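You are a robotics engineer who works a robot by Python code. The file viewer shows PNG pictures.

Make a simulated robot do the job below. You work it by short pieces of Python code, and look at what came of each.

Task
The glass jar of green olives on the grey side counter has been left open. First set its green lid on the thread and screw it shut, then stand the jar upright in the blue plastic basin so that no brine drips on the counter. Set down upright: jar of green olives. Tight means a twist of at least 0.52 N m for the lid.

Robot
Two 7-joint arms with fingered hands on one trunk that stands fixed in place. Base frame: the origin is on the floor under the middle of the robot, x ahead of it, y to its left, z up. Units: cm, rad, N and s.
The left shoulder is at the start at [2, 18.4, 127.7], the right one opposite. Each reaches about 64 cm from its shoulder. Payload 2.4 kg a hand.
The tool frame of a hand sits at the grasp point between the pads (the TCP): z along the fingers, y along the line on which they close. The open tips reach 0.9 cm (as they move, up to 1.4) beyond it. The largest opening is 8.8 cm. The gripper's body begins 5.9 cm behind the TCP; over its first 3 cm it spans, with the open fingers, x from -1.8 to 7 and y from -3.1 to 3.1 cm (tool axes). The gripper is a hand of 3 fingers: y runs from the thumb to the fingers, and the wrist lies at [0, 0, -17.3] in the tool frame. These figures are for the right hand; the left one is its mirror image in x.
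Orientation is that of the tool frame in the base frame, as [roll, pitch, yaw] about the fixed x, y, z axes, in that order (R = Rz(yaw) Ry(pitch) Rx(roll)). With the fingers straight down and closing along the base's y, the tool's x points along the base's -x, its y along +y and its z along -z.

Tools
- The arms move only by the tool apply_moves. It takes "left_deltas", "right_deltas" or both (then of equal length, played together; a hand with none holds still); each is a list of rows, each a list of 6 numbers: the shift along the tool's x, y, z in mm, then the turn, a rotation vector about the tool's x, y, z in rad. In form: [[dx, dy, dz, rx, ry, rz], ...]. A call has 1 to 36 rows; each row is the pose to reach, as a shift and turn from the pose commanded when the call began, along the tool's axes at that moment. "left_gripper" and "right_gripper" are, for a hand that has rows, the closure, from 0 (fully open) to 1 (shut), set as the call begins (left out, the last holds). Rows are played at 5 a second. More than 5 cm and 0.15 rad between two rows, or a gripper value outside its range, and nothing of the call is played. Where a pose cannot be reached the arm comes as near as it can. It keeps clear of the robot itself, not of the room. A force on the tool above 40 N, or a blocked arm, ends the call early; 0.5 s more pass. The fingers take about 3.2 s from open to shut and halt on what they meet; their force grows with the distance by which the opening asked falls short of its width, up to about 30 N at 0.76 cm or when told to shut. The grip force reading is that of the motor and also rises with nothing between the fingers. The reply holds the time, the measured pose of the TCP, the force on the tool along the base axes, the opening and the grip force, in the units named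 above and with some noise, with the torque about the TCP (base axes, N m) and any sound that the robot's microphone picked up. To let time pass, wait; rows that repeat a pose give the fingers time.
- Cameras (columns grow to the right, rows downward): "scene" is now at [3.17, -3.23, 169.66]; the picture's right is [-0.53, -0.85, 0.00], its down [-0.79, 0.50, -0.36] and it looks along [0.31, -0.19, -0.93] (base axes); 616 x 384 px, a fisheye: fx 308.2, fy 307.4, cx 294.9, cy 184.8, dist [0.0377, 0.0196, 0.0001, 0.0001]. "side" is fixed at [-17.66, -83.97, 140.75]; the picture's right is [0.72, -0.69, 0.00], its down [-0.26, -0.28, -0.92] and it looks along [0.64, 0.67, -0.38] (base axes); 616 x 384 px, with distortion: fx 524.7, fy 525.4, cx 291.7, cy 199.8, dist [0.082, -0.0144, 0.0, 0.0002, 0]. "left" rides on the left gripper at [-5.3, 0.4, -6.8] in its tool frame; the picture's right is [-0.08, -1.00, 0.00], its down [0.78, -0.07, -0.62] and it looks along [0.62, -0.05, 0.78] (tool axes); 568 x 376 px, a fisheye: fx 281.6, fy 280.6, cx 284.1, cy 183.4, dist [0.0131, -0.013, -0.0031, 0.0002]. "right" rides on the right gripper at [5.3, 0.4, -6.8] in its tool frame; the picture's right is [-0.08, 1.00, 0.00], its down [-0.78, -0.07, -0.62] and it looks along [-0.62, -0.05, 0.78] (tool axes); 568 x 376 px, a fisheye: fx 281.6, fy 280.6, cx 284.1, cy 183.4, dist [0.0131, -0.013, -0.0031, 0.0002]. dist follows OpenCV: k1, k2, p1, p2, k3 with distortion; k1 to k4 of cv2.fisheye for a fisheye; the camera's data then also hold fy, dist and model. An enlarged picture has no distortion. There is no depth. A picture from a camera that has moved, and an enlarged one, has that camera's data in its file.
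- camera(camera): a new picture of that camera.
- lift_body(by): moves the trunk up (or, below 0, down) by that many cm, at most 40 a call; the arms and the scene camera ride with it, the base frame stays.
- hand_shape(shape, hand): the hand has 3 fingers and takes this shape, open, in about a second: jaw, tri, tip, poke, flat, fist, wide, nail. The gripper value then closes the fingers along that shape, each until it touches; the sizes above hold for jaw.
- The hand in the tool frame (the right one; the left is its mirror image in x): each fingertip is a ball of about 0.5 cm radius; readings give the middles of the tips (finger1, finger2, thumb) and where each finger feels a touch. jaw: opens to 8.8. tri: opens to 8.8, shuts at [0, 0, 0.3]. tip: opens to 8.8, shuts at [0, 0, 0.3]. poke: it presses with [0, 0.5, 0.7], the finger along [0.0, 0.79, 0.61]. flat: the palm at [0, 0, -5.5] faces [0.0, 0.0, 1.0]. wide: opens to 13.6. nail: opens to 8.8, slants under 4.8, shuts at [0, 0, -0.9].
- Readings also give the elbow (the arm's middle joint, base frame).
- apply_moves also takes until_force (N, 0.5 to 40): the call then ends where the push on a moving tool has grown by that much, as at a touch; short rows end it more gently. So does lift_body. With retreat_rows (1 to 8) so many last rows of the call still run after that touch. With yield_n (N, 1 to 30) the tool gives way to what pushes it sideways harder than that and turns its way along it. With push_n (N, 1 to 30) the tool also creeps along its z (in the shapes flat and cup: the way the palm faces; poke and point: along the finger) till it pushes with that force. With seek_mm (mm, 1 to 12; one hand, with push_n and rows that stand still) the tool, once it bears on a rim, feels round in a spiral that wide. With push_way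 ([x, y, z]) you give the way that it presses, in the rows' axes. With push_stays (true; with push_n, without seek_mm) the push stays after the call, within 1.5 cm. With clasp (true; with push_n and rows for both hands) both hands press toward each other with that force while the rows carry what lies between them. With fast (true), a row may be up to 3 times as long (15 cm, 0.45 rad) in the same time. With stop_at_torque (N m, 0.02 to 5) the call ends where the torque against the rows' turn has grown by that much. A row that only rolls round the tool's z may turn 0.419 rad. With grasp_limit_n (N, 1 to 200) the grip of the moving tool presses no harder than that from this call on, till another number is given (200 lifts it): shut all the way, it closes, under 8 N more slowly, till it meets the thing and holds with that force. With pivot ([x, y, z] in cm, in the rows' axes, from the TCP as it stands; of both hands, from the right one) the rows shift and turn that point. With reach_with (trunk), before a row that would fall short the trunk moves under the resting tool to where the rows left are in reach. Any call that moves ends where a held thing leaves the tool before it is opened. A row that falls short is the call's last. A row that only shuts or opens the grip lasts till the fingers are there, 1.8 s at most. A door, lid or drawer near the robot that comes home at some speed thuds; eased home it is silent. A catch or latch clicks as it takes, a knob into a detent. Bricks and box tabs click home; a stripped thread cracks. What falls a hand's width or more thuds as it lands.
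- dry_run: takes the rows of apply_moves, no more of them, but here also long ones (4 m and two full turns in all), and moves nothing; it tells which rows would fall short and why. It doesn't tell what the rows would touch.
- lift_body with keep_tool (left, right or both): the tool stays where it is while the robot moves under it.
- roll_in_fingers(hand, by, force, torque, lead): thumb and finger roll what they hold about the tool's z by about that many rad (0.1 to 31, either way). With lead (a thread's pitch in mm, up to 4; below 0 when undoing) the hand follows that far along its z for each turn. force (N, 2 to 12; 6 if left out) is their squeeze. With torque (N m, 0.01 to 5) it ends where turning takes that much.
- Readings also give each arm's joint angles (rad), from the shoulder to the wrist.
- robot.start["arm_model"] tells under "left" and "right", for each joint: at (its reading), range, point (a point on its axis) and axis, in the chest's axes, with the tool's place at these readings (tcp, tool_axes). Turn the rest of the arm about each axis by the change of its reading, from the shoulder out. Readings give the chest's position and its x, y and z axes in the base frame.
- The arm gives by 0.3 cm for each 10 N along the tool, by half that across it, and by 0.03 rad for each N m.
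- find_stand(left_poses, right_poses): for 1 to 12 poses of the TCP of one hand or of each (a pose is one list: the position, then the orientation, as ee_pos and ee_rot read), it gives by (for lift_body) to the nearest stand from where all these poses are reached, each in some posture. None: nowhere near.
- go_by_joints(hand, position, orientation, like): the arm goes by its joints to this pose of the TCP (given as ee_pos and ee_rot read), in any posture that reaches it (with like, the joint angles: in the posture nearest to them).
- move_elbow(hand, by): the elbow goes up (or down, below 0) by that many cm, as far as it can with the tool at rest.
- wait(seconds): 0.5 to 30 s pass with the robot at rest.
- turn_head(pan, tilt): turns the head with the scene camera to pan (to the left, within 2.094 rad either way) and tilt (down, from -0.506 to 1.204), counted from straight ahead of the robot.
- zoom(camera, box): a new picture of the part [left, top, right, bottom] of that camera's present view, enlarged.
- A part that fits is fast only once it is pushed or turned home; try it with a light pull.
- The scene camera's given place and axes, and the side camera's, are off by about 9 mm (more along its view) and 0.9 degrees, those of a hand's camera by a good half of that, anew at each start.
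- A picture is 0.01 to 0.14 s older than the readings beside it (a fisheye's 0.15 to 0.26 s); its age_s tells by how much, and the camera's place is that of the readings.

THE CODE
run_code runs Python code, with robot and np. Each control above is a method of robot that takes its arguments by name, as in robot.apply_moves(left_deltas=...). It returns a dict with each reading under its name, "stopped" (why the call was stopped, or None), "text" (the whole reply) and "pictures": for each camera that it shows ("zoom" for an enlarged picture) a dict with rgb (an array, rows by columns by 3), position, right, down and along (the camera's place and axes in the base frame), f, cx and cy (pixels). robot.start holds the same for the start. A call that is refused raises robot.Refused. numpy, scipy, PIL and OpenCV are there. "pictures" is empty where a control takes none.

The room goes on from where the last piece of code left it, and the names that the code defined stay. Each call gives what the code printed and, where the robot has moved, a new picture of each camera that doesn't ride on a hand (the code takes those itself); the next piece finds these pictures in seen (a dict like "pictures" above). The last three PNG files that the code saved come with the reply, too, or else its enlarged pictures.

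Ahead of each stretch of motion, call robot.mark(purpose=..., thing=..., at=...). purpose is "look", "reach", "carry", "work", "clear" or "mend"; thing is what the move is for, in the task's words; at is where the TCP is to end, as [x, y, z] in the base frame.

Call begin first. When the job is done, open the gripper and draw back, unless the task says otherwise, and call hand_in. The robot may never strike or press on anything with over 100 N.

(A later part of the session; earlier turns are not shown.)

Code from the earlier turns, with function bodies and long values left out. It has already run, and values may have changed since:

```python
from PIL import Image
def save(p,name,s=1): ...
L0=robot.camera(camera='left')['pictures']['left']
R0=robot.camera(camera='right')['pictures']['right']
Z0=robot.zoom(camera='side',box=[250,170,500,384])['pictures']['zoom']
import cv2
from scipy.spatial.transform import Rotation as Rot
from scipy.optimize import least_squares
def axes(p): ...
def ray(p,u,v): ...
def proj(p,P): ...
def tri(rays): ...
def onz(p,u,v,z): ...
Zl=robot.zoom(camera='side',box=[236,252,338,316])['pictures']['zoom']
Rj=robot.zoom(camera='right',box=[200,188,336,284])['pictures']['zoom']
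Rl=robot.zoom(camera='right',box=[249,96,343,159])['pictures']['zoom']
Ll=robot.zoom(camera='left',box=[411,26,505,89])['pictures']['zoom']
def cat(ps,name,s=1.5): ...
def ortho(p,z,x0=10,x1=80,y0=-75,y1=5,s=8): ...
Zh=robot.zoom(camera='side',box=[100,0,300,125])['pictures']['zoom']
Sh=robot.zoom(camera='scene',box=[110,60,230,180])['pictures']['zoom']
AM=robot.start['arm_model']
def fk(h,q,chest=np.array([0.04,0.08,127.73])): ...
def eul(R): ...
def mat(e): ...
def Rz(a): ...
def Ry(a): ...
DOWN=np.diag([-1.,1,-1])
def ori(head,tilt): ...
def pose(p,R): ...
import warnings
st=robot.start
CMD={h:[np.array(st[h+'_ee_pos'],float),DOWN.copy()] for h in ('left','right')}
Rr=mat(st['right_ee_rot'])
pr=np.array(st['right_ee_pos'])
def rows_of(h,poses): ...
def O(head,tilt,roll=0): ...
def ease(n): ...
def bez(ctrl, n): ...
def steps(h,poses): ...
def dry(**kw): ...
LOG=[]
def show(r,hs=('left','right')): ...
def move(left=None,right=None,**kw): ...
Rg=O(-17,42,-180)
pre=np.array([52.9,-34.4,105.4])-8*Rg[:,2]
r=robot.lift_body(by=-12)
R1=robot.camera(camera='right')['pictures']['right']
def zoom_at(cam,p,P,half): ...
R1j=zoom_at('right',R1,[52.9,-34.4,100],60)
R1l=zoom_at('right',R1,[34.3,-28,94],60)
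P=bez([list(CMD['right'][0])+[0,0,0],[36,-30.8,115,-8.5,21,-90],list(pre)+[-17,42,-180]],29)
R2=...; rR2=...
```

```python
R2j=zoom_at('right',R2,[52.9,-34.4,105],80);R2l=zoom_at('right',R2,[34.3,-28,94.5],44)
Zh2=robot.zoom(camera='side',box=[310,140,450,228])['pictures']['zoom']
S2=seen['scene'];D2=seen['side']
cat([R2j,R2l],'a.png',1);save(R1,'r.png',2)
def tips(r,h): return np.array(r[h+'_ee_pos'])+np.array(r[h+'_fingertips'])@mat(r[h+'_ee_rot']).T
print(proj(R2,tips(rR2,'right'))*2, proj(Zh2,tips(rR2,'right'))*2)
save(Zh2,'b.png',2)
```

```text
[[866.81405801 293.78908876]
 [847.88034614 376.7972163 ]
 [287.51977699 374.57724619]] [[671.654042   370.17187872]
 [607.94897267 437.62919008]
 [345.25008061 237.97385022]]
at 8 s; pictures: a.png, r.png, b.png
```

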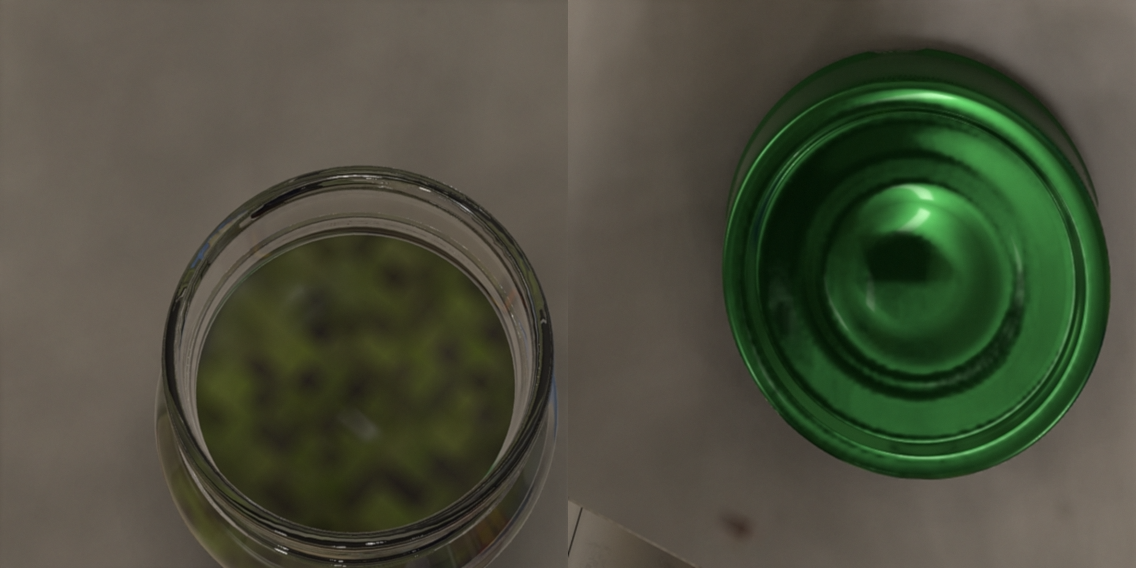

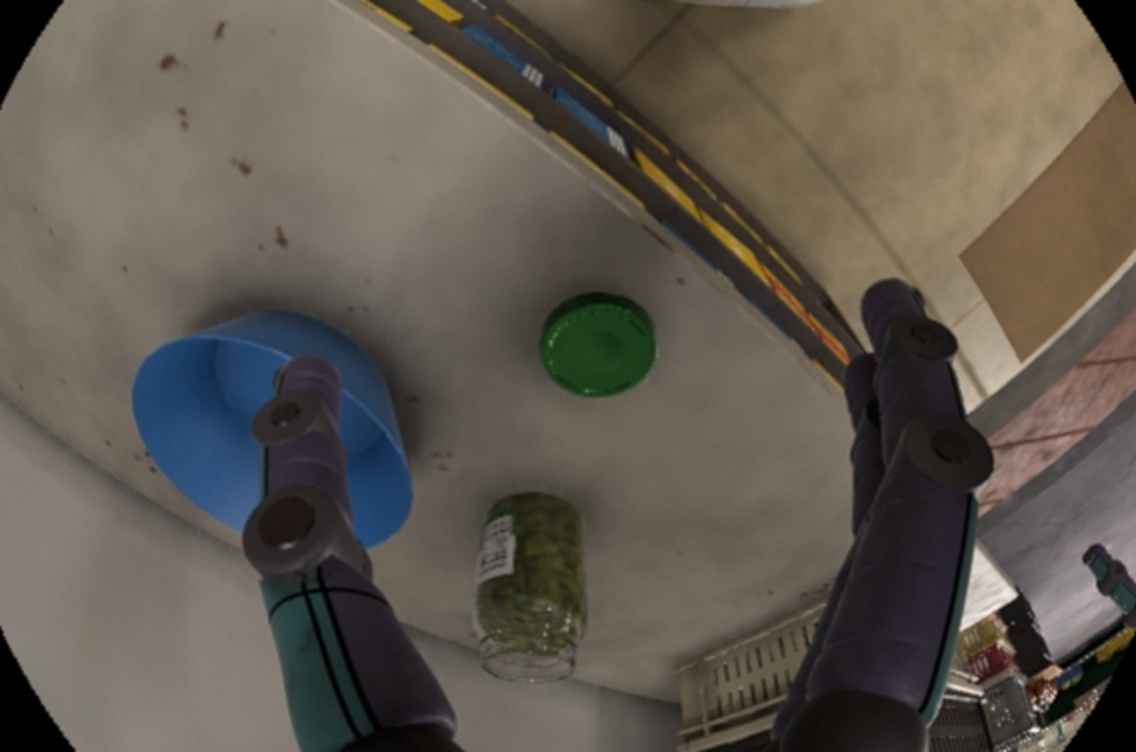

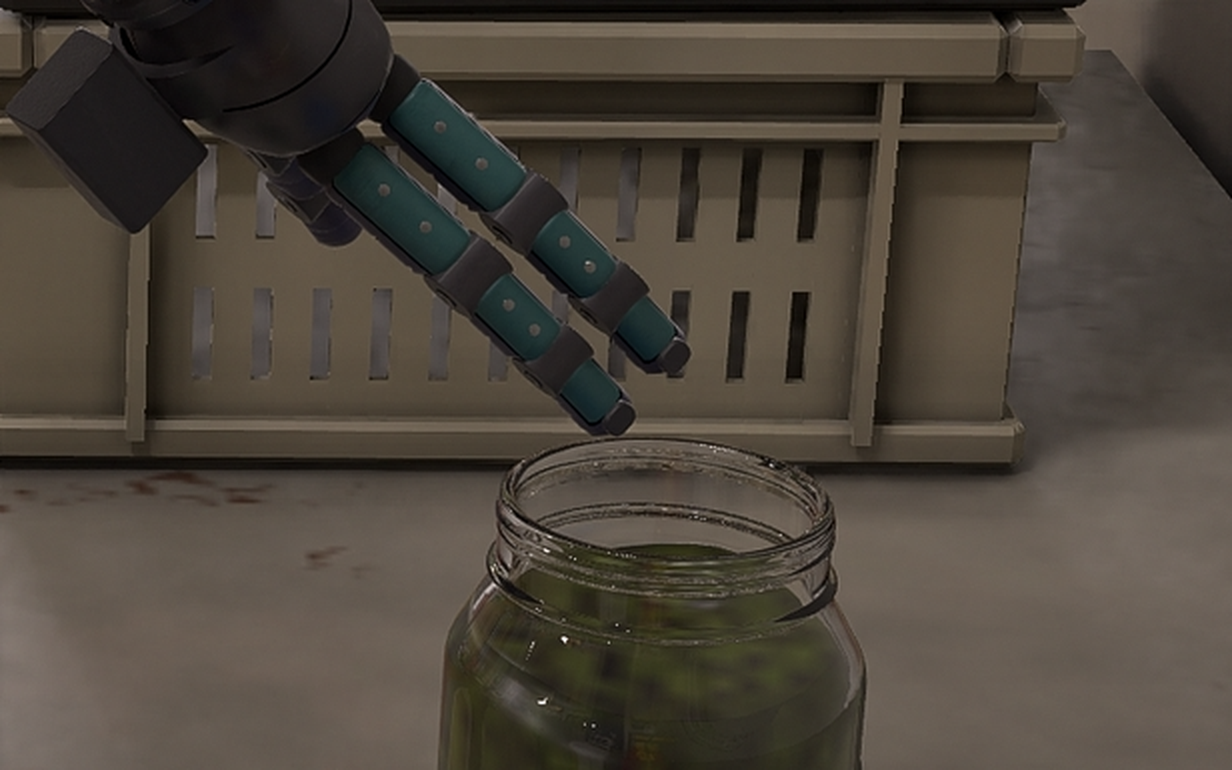

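```python
def corr(p,e):
    q=dict(p);A=axes(p)
    q['position']=np.array(p['position'])+A.T@e[:3]
    B=Rot.from_rotvec(e[3:]).as_matrix().T@A
    q['right'],q['down'],q['along']=B
    return q
h2=lambda u,v:((u-.5)/2,(v-.5)/2)
known=[('R',R2,h2(890,306),tips(rR2,'right')[0]),('R',R2,h2(868,378),tips(rR2,'right')[1]),('R',R2,h2(311,385),tips(rR2,'right')[2]),
 ('D',Zh2,h2(662,348),tips(rR2,'right')[0]),('D',Zh2,h2(604,411),tips(rR2,'right')[1]),('D',Zh2,h2(337,222),tips(rR2,'right')[2]),
 ('L',L0,h2(262,268),tips(st,'left')[0]),('L',L0,h2(282,342),tips(st,'left')[1]),('L',L0,h2(838,352),tips(st,'left')[2])]
spots=[[('R',Rl,(468,131)),('R',R1l,(478,135)),('R',R2l,(170,525)),('D',Zl,(85,191)),('L',Ll,(63,409))],
 [('R',R0,h2(444,305)),('R',R1,h2(413,399)),('R',R2,h2(826,512)),('L',L0,h2(1031,115))],
 [('R',R0,h2(464,371)),('R',R1,h2(441,468)),('R',R2,h2(775,384)),('L',L0,h2(1045,41))],
 [('R',R0,h2(460,357)),('R',R1,h2(436,455)),('R',R2,h2(789,411))],
 [('R',R0,h2(370,471)),('R',R2,h2(882,82))]]
rim=[('R',R2j,[(161,365),(360,166),(554,360),(215,226),(500,222),(360,546)]),
 ('R',R1j,[(197,410),(394,410),(297,455)]),('R',Rj,[(204,392),(367,392),(285,442)]),('D',Zh2,[h2(497,510),h2(835,520),h2(650,438)])]
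lidc=[('R',Rl,[(149,300),(415,300),(280,424)]),('R',R1l,[(155,298),(422,298),(285,406)]),('R',R2l,[(154,275),(543,290),(355,479)]),('D',Zl,[(179,180),(430,180),(305,107)]),('L',Ll,[(339,275),(200,419),(290,378)])]
def res(x):
    E={'R':x[0:6],'D':x[6:12],'L':x[12:18]};zc=x[18];J=x[19:23];Ld=x[23:27];sp=x[27:].reshape(-1,2);o=[]
    for k,s in (('R',.55),('D',1),('L',.55)): o+=list(E[k][:3]/(.6*s))+list(E[k][3:]/(.01*s))
    def pt(c,p,uv,P):
        a,d=ray(corr(p,E[c]),*uv);dist=np.linalg.norm(P-a);return list(np.cross(P-a,d)/np.hypot(.05,.002*dist))
    for c,p,uv,P in known:o+=pt(c,p,uv,P)
    for s,P in zip(spots,sp):
        for c,p,uv in s:o+=pt(c,p,uv,np.r_[P,zc])
    for obs,C in ((rim,J),(lidc,Ld)):
        for c,p,uvs in obs:
            for uv in uvs:
                q=corr(p,E[c]);P=onz(q,*uv,C[2]);a,d=ray(q,*uv);n=P[:2]-C[:2];rr=np.linalg.norm(n);n=n/rr
                g=abs(d[2])/np.hypot(d[2],d[:2]@n)
                o.append((rr-C[3])*g/np.hypot(.05,.002*np.linalg.norm(P-a)))
    return np.array(o)
x0=np.r_[np.zeros(18),93.3,52.9,-34.4,106.5,3.25,34.3,-28,94.7,3.5,np.ravel([onz(s[0][1],*s[0][2],93.3)[:2] for s in spots])]
f=least_squares(res,x0);x=f.x;sd=np.sqrt(np.diag(np.linalg.inv(f.jac.T@f.jac)))
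np.set_printoptions(precision=3,suppress=True,linewidth=150)
ER,ED,EL=x[:6],x[6:12],x[12:18]
print(ER,ED,EL);print('counter',x[18],'rim',x[19:23],'lid',x[23:27]);print(sd[18:27],np.abs(f.fun).max(),np.sqrt(np.mean(f.fun**2)))
JAR=x[19:23].copy();LID=x[23:27].copy();ZC=x[18]
# profile of the jar from the silhouettes
def sil(p,e,u,v,C):
    a,d=ray(corr(p,e),u,v);t=((C[:2]-a[:2])@d[:2])/(d[:2]@d[:2]);P=a+t*d;return round(np.linalg.norm(P[:2]-C[:2]),2),round(P[2],2)
for uv in [(497,505),(498,540),(486,562),(484,580),(465,607),(443,655),(440,760),(835,520),(838,585),(850,630),(867,690)]: print(uv,sil(Zh2,ED,*h2(*uv),JAR))
for uv in [(198,360),(397,365),(186,312),(417,312),(216,90),(413,90)]: print(uv,sil(R1j,ER,*uv,JAR))
```

```text
[-0.447 -0.105 -0.09   0.003 -0.005  0.006] [-0.005  0.195 -0.118 -0.002  0.002  0.001] [ 0.231  0.403 -0.198  0.009 -0.    -0.005]
counter 93.0288253921104 rim [ 51.835 -34.783 106.266   3.28 ] lid [ 34.205 -28.542  94.479   3.456]
[0.117 0.068 0.047 0.116 0.032 0.057 0.045 0.132 0.038] 1.6426577803458036 0.5366706354016351
(497, 505) (np.float64(3.3), np.float64(105.95))
(498, 540) (np.float64(3.24), np.float64(105.2))
(486, 562) (np.float64(3.46), np.float64(104.72))
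(484, 580) (np.float64(3.47), np.float64(104.33))
(465, 607) (np.float64(3.82), np.float64(103.72))
(443, 655) (np.float64(4.2), np.float64(102.65))
(440, 760) (np.float64(4.15), np.float64(100.32))
(835, 520) (np.float64(3.25), np.float64(106.14))
(838, 585) (np.float64(3.42), np.float64(104.77))
(850, 630) (np.float64(3.73), np.float64(103.84))
(867, 690) (np.float64(4.16), np.float64(102.6))
(198, 360) (np.float64(3.45), np.float64(104.67))
(397, 365) (np.float64(3.41), np.float64(104.62))
(186, 312) (np.float64(4.08), np.float64(103.13))
(417, 312) (np.float64(4.15), np.float64(102.85))
(216, 90) (np.float64(4.16), np.float64(93.84))
(413, 90) (np.float64(4.25), np.float64(93.41))
at 8 s; pictures: none, as the robot has not moved
```

```python
fw=np.array([np.cos(np.radians(-17)),np.sin(np.radians(-17)),0])
G=np.array([JAR[0],JAR[1],105.25])+0.15*fw-0.33*Rg[:,2]
def line(h,p,R=None,n=5):
    p0,R0_=CMD[h];R=R0_ if R is None else R
    w=Rot.from_matrix(R0_.T@R).as_rotvec()
    return [(p0+(np.array(p)-p0)*s,R0_@Rot.from_rotvec(w*s).as_matrix()) for s in ease(n)]
def L3(p): return [round(float(x),2) for x in p]
robot.mark(purpose='reach',thing='jar of green olives',at=L3(G))
rR3=move(right=line('right',G,n=6));print(G)
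R3=robot.camera(camera='right')['pictures']['right']
def circ(C,r=None,z=None):
    a=np.linspace(0,2*np.pi,60);r=C[3] if r is None else r;z=C[2] if z is None else z
    return np.c_[C[0]+r*np.cos(a),C[1]+r*np.sin(a),np.full(60,z)]
def over(p,e,sets,name,s=2):
    im=cv2.resize(p['rgb'],None,fx=s,fy=s,interpolation=cv2.INTER_CUBIC)
    for P in sets:
        for u,v in proj(corr(p,e),P): cv2.circle(im,(int(round((u+.5)*s-.5)),int(round((v+.5)*s-.5))),1,(255,0,0),-1)
    Image.fromarray(im).save(name)
over(R3,ER,[circ(JAR),tips(rR3,'right')],'r.png')
Z3=robot.zoom(camera='side',box=[310,150,450,238])['pictures']['zoom'];save(Z3,'z.png',2)
```

```text
t 9.7 stopped: None
   right_ee_pos: [51.73, -34.7, 105.47]
   right_ee_rot: [-3.14, -0.73, -0.3]
   right_wrist_force: [0.3, 0.0, 0.3]
   right_torque: [0.03, 0.0, 0.01]
   right_finger_gap: 8.79
   right_finger_force: 0.0
   right_shape: jaw
   right_fingertips: [[0.82, 4.79, 0.41], [-0.73, 4.93, 0.29], [0.03, -4.93, 0.31]]
   right_touch: [[0.86, 5.32, 0.44], -, -]
   right_joint angles: [2.199, 0.117, -0.407, 1.215, -2.41, 0.332, -2.126]
   right_elbow: [22.37, -22.32, 127.5]
   right joints allow a turn about the tool's z of: [5.411, -1.047]
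   chest position: [0.04, 0.02, 115.65]
[ 51.767 -34.762 105.495]
at 10 s; pictures: scene, side, r.png, z.png
```

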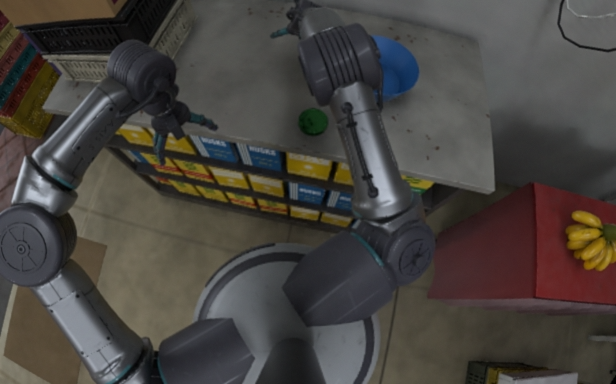

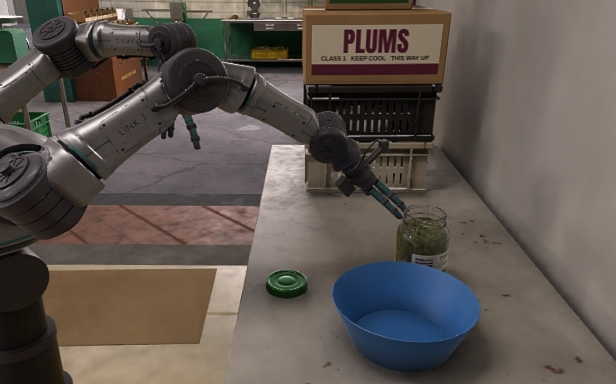

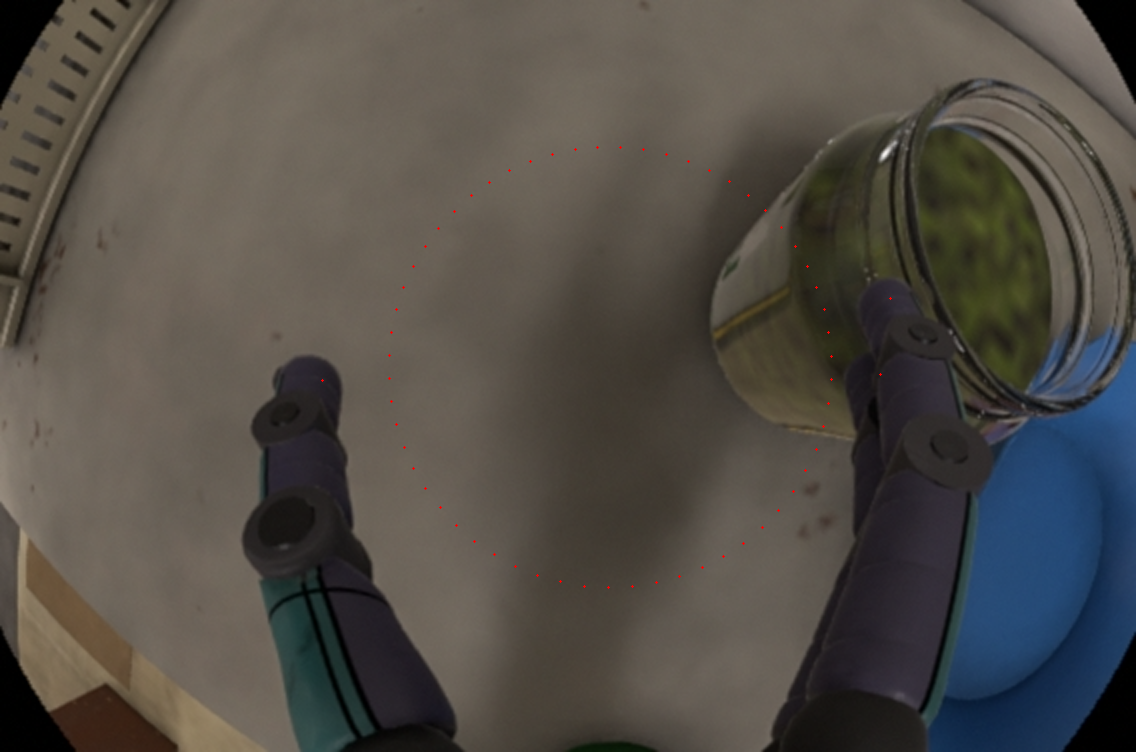

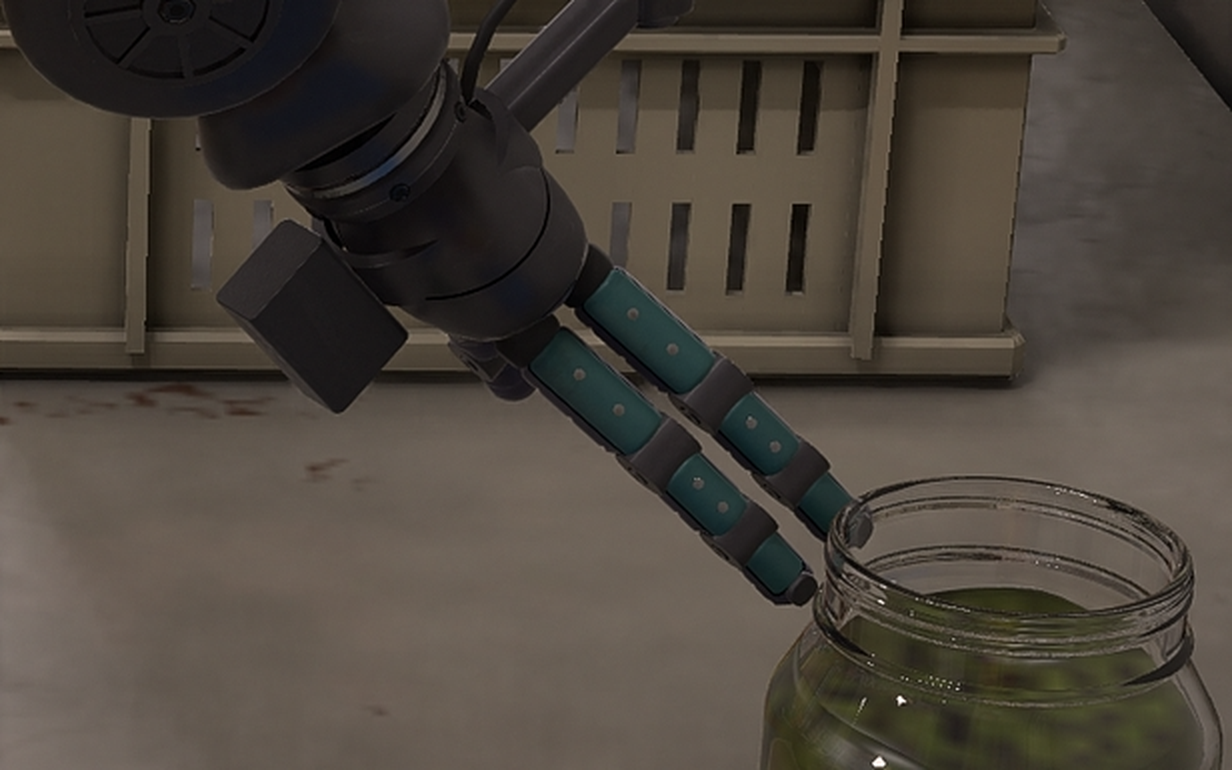

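```python
R4=robot.camera(camera='right')['pictures']['right']
Z4=robot.zoom(camera='side',box=[350,190,494,280])['pictures']['zoom']
print(np.abs(R4['rgb'].astype(int)-R3['rgb']).mean())
def fitc(obs,C0,fix=()):
    def r(x):
        o=[]
        for p,e,uvs in obs:
            q=corr(p,e)
            for uv in uvs:
                P=onz(q,*uv,x[2]);a,d=ray(q,*uv);n=P[:2]-x[:2];rr=np.linalg.norm(n);n=n/rr
                o.append((rr-x[3])*abs(d[2])/np.hypot(d[2],d[:2]@n)/np.hypot(.03,.002*np.linalg.norm(P-a)))
        return np.array(o+[(x[i]-C0[i])/.02 for i in fix])
    f=least_squares(r,C0);return f.x,f.fun
J2,rs=fitc([(R3,ER,[h2(985,78),h2(1060,107),h2(1115,185),h2(1110,385),h2(1050,417),h2(908,200)]),(Z3,ED,[h2(825,555),h2(1194,572),h2(990,476)])],np.array([50,-43,106.27,3.28]),fix=(3,))
print(J2,rs)
sets=[circ(J2),circ(J2,4.17,93.5),circ(J2,4.17,102.6)]
over(R4,ER,sets,'r.png');over(Z4,ED,sets,'z.png')
B,rs=fitc([(Z0,ED,[(232,222),(497,252),(340,165),(380,309),(270,277),(460,296),(440,185)]),(R0,ER,[h2(211,312),h2(444,365),h2(365,441),h2(300,233),h2(240,255)]),(R1,ER,[h2(133,400),h2(413,490),h2(205,334)]),(R2,ER,[h2(1020,257),h2(975,688)])],np.array([36.5,-49.5,101,9.7]))
print('basin',B,rs,np.linalg.norm(B[:2]-J2[:2]))
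print(tips(rR3,'right'))
```

```text
1.1822370392568176
[ 51.057 -43.21  106.304   3.277] [-0.448  1.401 -0.413 -1.172  0.773 -0.515  1.289 -0.416  0.1   -0.14 ]
basin [ 36.613 -49.763 100.089   9.938] [-0.29  -0.192  0.129 -0.767 -0.592 -0.738  0.992  1.635 -2.19   0.463  0.875 -0.555 -2.32   0.447  1.602  0.558  0.242] 15.861377559344199
[[ 51.164 -39.538 105.706]
 [ 49.943 -39.307 104.761]
 [ 53.401 -30.056 105.265]]
at 10 s; pictures: r.png, z.png
```

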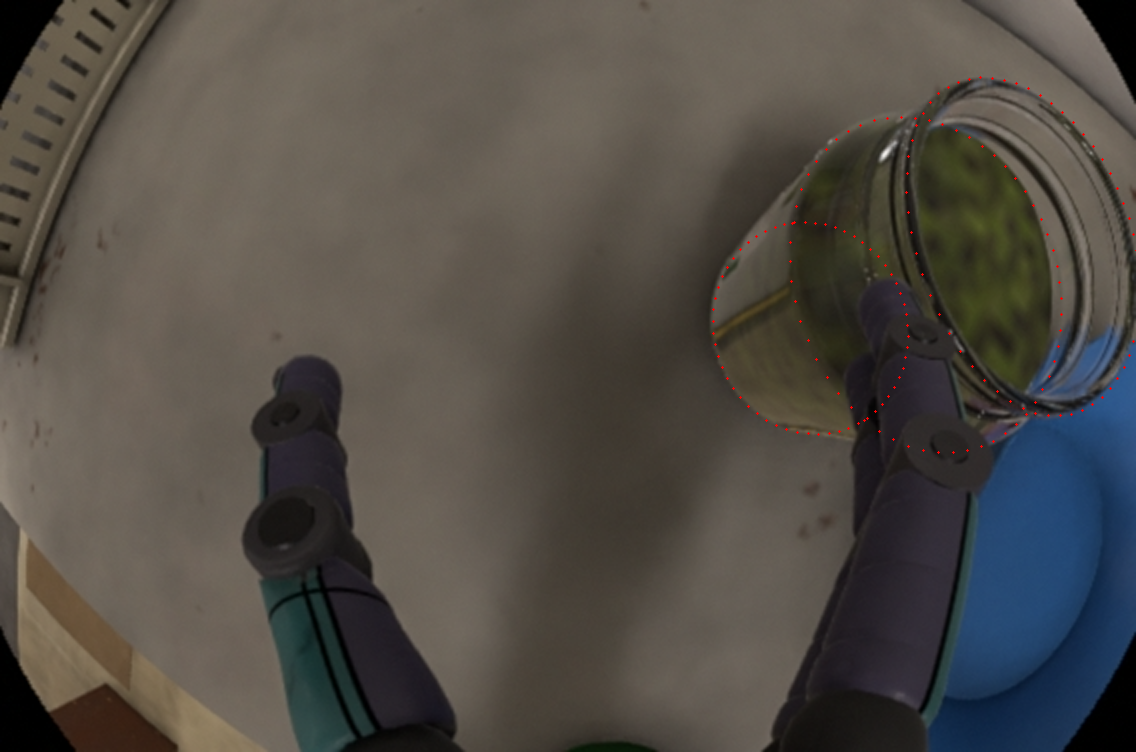

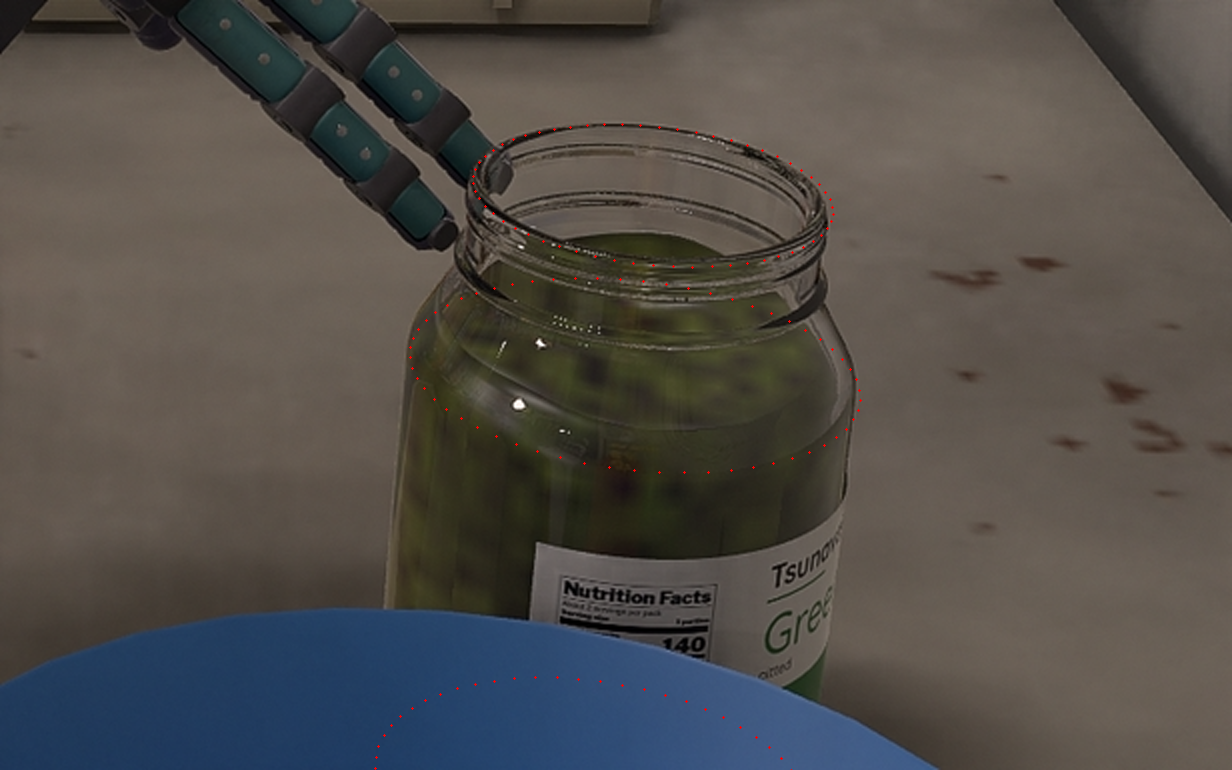

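```python
JAR=J2.copy();BAS=B.copy()
hd=-27;Rg=O(hd,45,-180);fw=np.array([np.cos(np.radians(hd)),np.sin(np.radians(hd)),0])
G=np.array([JAR[0],JAR[1],105.28])+0.15*fw-0.33*Rg[:,2]
p0=CMD['right'][0]
P=bez([list(p0)+[-17,42,-180],list(p0+[-3.2,1.6,5.2])+[-17,42,-180],list(G-7*Rg[:,2])+[hd,45,-180],list(G)+[hd,45,-180]],14)
tt=np.array(rR2['right_fingertips'])
def clear(P,J):
    o=[]
    for p,R in P:
        T=p+tt@R.T;rr=np.linalg.norm(T[:,:2]-J[:2],axis=1)
        o.append(np.min(np.hypot(np.maximum(rr-3.4,0),np.maximum(T[:,2]-J[2],0)))-.55)
    return np.array(o)
print(clear(P,JAR),steps('right',P));d=dry(right=P);print(d)
if d.startswith('every') and clear(P,JAR)[2:].min()>0.6:
    robot.mark(purpose='mend',thing='jar of green olives',at=L3(G))
    rR5=move(right=P)
    R5=robot.camera(camera='right')['pictures']['right']
    over(R5,ER,[circ(JAR),tips(rR5,'right')],'r.png')
```

```text
[-0.489 -0.25   0.59   1.157  1.661  1.976  2.081  1.987  1.724  1.38   1.185  1.011  0.985  0.983] (np.float64(1.52), 0.02571623663598681)
every row is in reach
right fingertips at the last pose, as now bent (base frame): [[49.6, -47.8, 105.8], [48.4, -47.3, 104.7], [53.4, -38.8, 105.3]]
at 10 s; pictures: scene, side
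```

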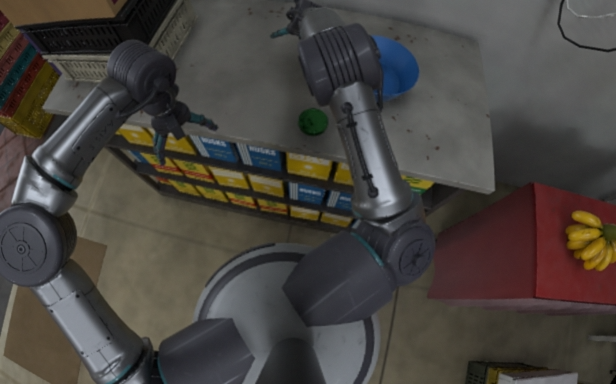

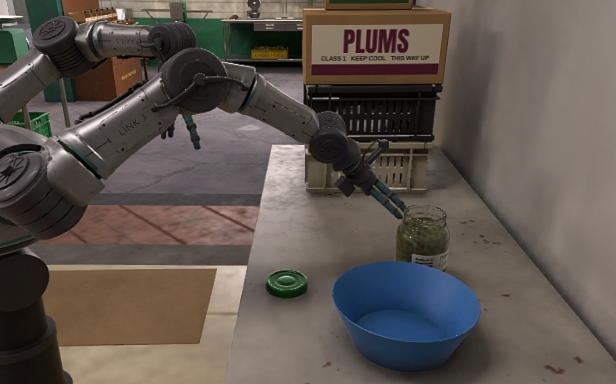

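```python
robot.mark(purpose='mend',thing='jar of green olives',at=L3(G))
rR5=move(right=P)
R5=robot.camera(camera='right')['pictures']['right']
over(R5,ER,[circ(JAR),tips(rR5,'right')],'r.png')
```

```text
t 13.0 stopped: None
   right_ee_pos: [51.0, -43.11, 105.22]
   right_ee_rot: [-3.138, -0.783, -0.475]
   right_wrist_force: [-0.5, -0.2, -0.1]
   right_torque: [0.0, -0.02, 0.0]
   right_finger_gap: 8.75
   right_finger_force: 0.1
   right_shape: jaw
   right_fingertips: [[0.81, 4.82, 0.3], [-0.73, 4.93, 0.29], [0.03, -4.93, 0.31]]
   right_joint angles: [2.094, 0.244, -0.538, 1.028, -2.377, 0.365, -2.056]
   right_elbow: [22.93, -25.77, 125.23]
   right joints allow a turn about the tool's z of: [5.236, -1.222]
   chest position: [0.04, 0.01, 115.65]
at 13 s; pictures: scene, side, r.png
```

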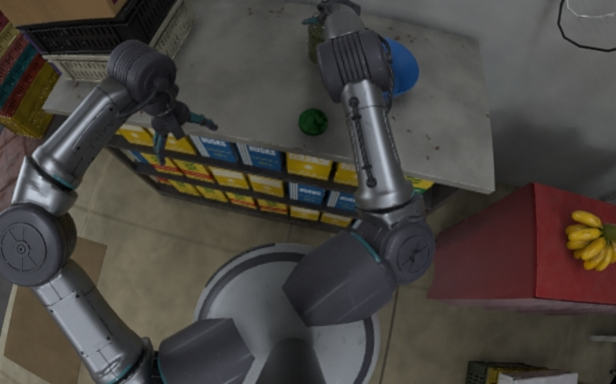

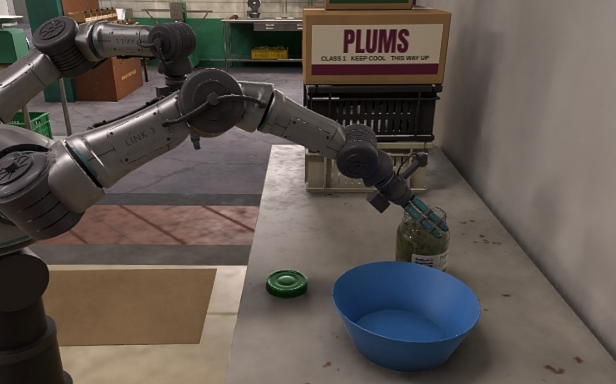

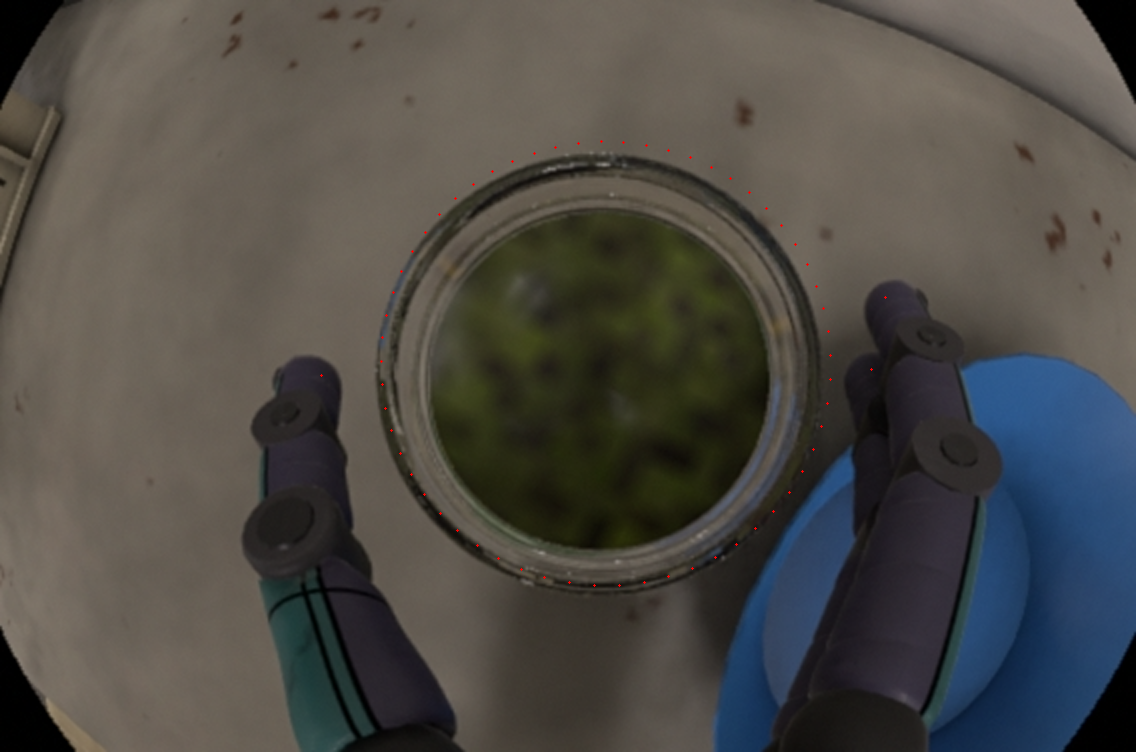

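```python
robot.mark(purpose='reach',thing='jar of green olives',at=L3(G))
rR6=move(right=[(G+[0,0,0.15],Rg)]*7,right_gripper=1.0)
R6=robot.camera(camera='right')['pictures']['right']
over(R6,ER,[circ(JAR),tips(rR6,'right')],'r.png')
Z6=robot.zoom(camera='side',box=[350,180,494,270])['pictures']['zoom'];save(Z6,'z.png',2)
print(tips(rR6,'right'))
```

```text
t 14.8 stopped: None
   right_ee_pos: [51.02, -42.97, 105.47]
   right_ee_rot: [-3.14, -0.783, -0.475]
   right_wrist_force: [1.7, -1.4, 1.5]
   right_mean force: [-0.1, -0.42, 0.19]
   right_torque: [-0.06, 0.05, -0.08]
   right_finger_gap: 6.09
   right_finger_force: 30.3
   right_shape: jaw
   right_fingertips: [[0.83, 3.39, 0.41], [-0.78, 3.6, 0.25], [-0.08, -3.5, 0.32]]
   right_touch: [[0.74, 3.09, 0.43], [-0.81, 3.3, 0.43], [-0.03, -3.17, 0.24]]
   right_joint angles: [2.098, 0.241, -0.541, 1.03, -2.377, 0.365, -2.053]
   right_elbow: [23.03, -25.28, 125.47]
   right joints allow a turn about the tool's z of: [5.236, -1.222]
   chest position: [0.05, 0.0, 115.65]
[[ 50.254 -46.387 105.761]
 [ 49.043 -46.001 104.739]
 [ 52.768 -39.933 105.191]]
at 15 s; pictures: scene, side, r.png, z.png
```

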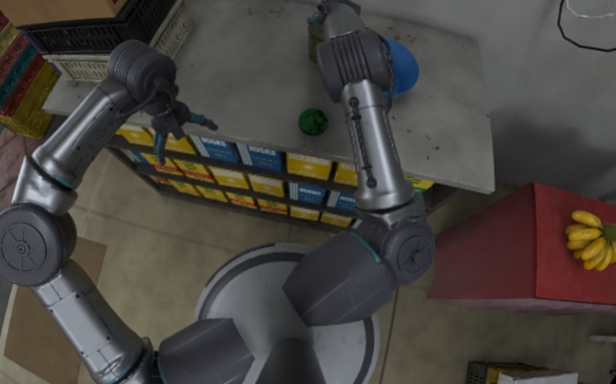

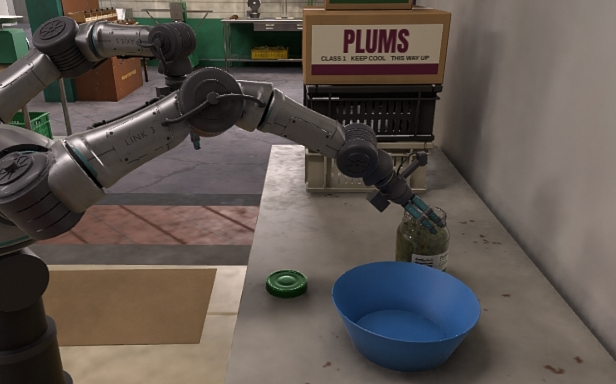

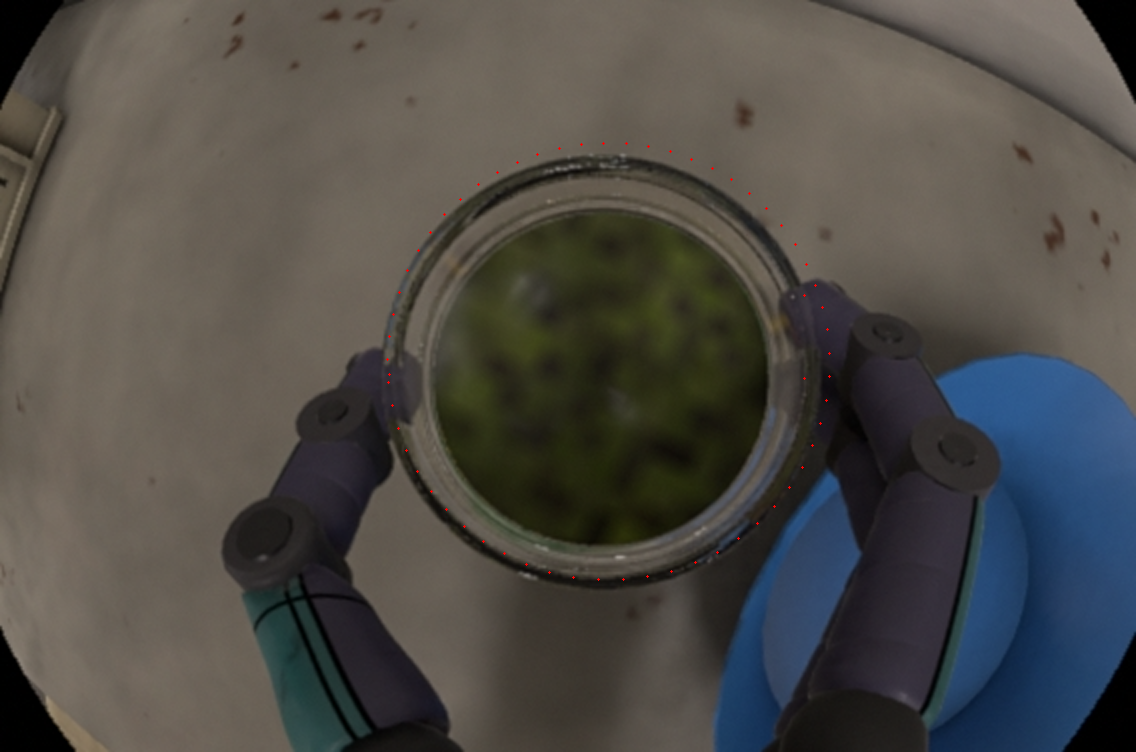

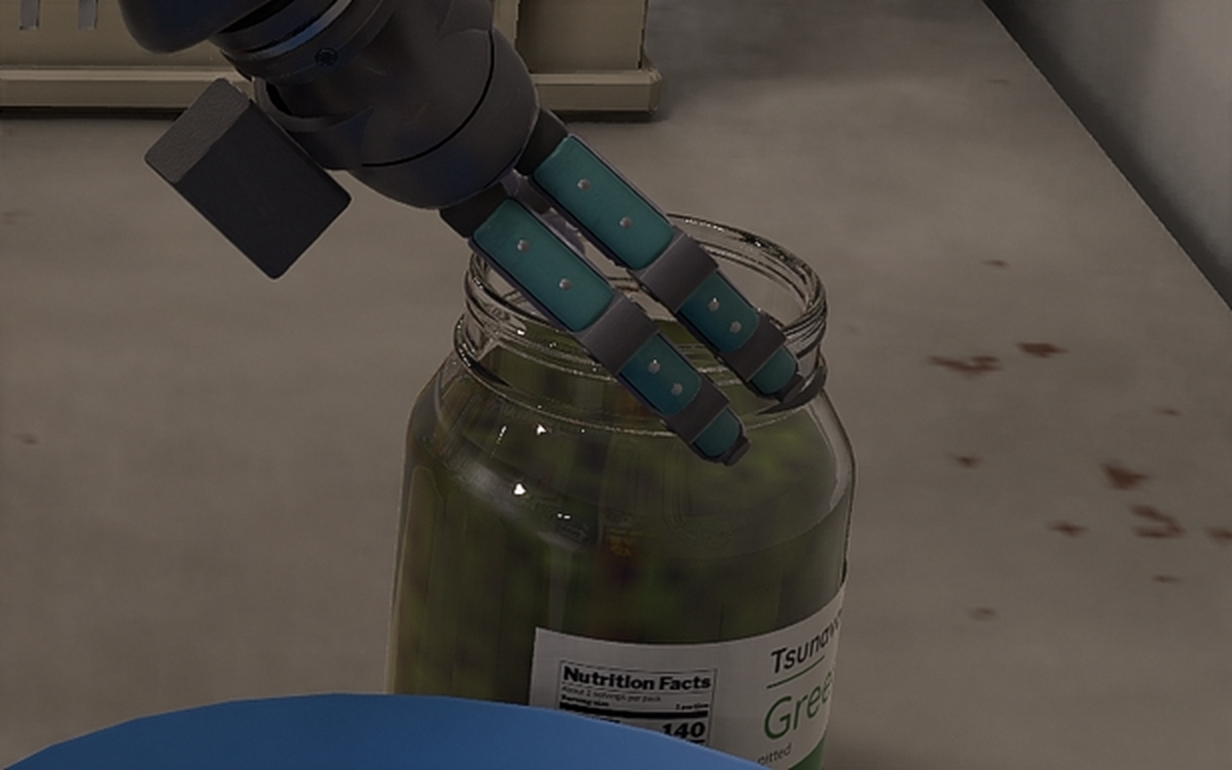

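```python
W=np.array([43.0,-19.3]);p0=CMD['right'][0].copy();zg=p0[2]
P=bez([list(p0)+[-27,45,-180],list(p0+[0,0.3,4])+[-27,45,-180],[49,-31,zg+2]+[-16,45,-180],[W[0],W[1],zg+3.2,-5,45,-180],[W[0],W[1],zg+0.8,-5,45,-180]],24)
print(steps('right',P));d=dry(right=P);print(d)
if d.startswith('every'):
    robot.mark(purpose='carry',thing='jar of green olives',at=L3([W[0],W[1],zg]))
    rR7=move(right=P)
    R7=robot.camera(camera='right')['pictures']['right'];save(R7,'r.png',1.5)
    Z7=robot.zoom(camera='side',box=[210,170,370,285])['pictures']['zoom'];save(Z7,'z.png',1.5)
```

```text
(np.float64(2.08), 0.03186602516329843)
every row is in reach
right fingertips at the last pose, as now bent (base frame): [[43.5, -22.7, 106.7], [42.3, -22.8, 105.7], [43.5, -15.8, 106.2]]
t 20.1 stopped: None
   right_ee_pos: [43.13, -19.17, 106.35]
   right_ee_rot: [-3.14, -0.782, -0.091]
   right_wrist_force: [-0.3, -0.9, -10.7]
   right_torque: [-0.02, 0.03, 0.0]
   right_finger_gap: 5.61
   right_finger_force: 30.4
   right_shape: jaw
   right_fingertips: [[0.83, 3.39, 0.41], [-0.77, 3.52, 0.35], [0.06, -3.42, 0.28]]
   right_touch: [[0.64, 3.16, 0.4], [-0.84, 3.33, 0.45], [-0.01, -3.16, 0.09]]
   right_joint angles: [2.628, 0.084, 0.07, 2.019, -2.419, -0.23, -2.278]
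   right_elbow: [16.19, -20.32, 135.26]
   right joints allow a turn about the tool's z of: [6.283, -1.222]
   chest position: [0.02, 0.02, 115.69]
at 20 s; pictures: scene, side, r.png, z.png
```

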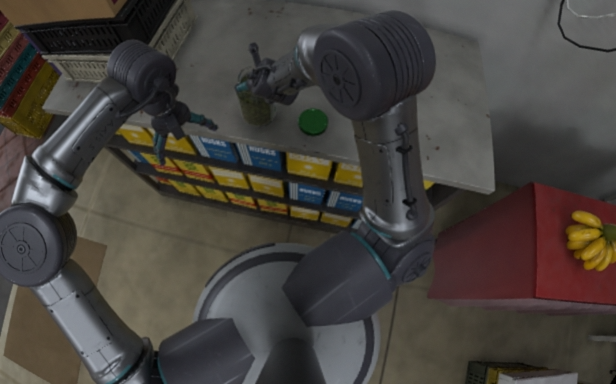

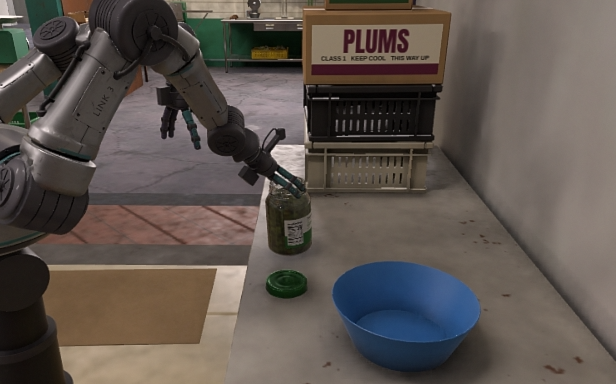

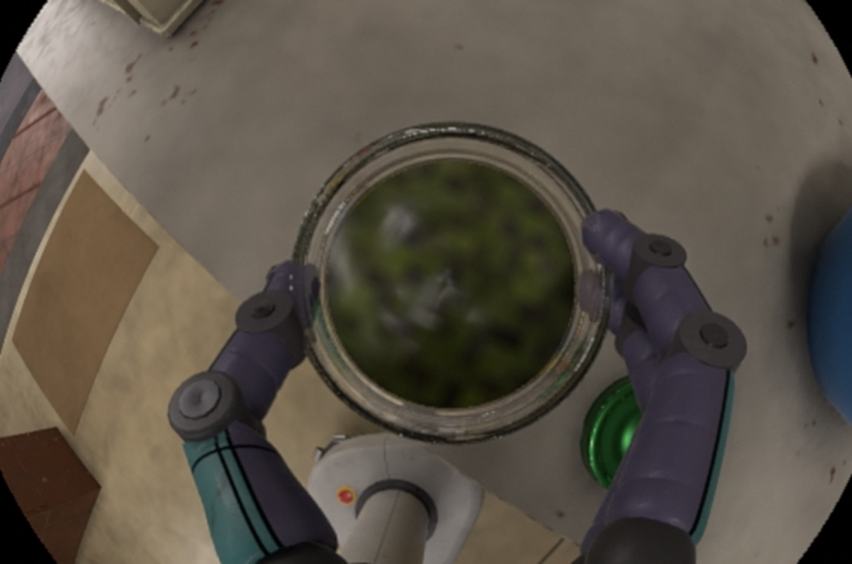

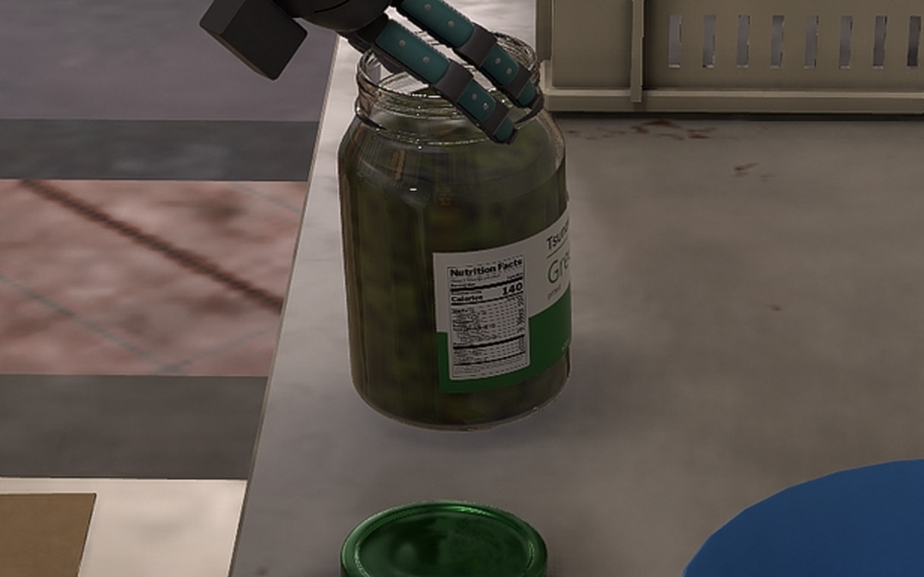

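```python
p0,Rc=CMD['right']
robot.mark(purpose='carry',thing='jar of green olives',at=L3([W[0],W[1],zg]))
rR8=move(right=[(p0-[0,0,d],Rc) for d in (0.25,0.5,0.72,0.9)],until_force=9)
if rR8['right_wrist_force'][2]>-3:
    robot.mark(purpose='clear',thing='jar of green olives',at=L3(CMD['right'][0]))
    rR9=move(right=[tuple(CMD['right'])],right_gripper=0.0)
R9=robot.camera(camera='right')['pictures']['right'];save(R9,'r.png',2)
Z9=robot.zoom(camera='side',box=[200,170,380,305])['pictures']['zoom'];save(Z9,'z.png',2)
```

```text
t 21.4 stopped: None
   right_ee_pos: [43.12, -19.19, 105.74]
   right_ee_rot: [-3.141, -0.784, -0.09]
   right_wrist_force: [1.4, -0.2, -4.0]
   right_torque: [-0.07, 0.04, 0.01]
   right_finger_gap: 5.61
   right_finger_force: 30.1
   right_shape: jaw
   right_fingertips: [[0.83, 3.39, 0.41], [-0.77, 3.52, 0.35], [0.06, -3.42, 0.28]]
   right_touch: [[0.78, 3.2, 0.43], [-0.79, 3.28, 0.39], [0.09, -3.2, 0.09]]
   right_joint angles: [2.602, 0.103, 0.087, 2.021, -2.436, -0.269, -2.274]
   right_elbow: [16.66, -20.71, 134.89]
   right joints allow a turn about the tool's z of: [6.283, -1.222]
   chest position: [0.0, 0.04, 115.7]
at 21 s; pictures: scene, side, r.png, z.png
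```

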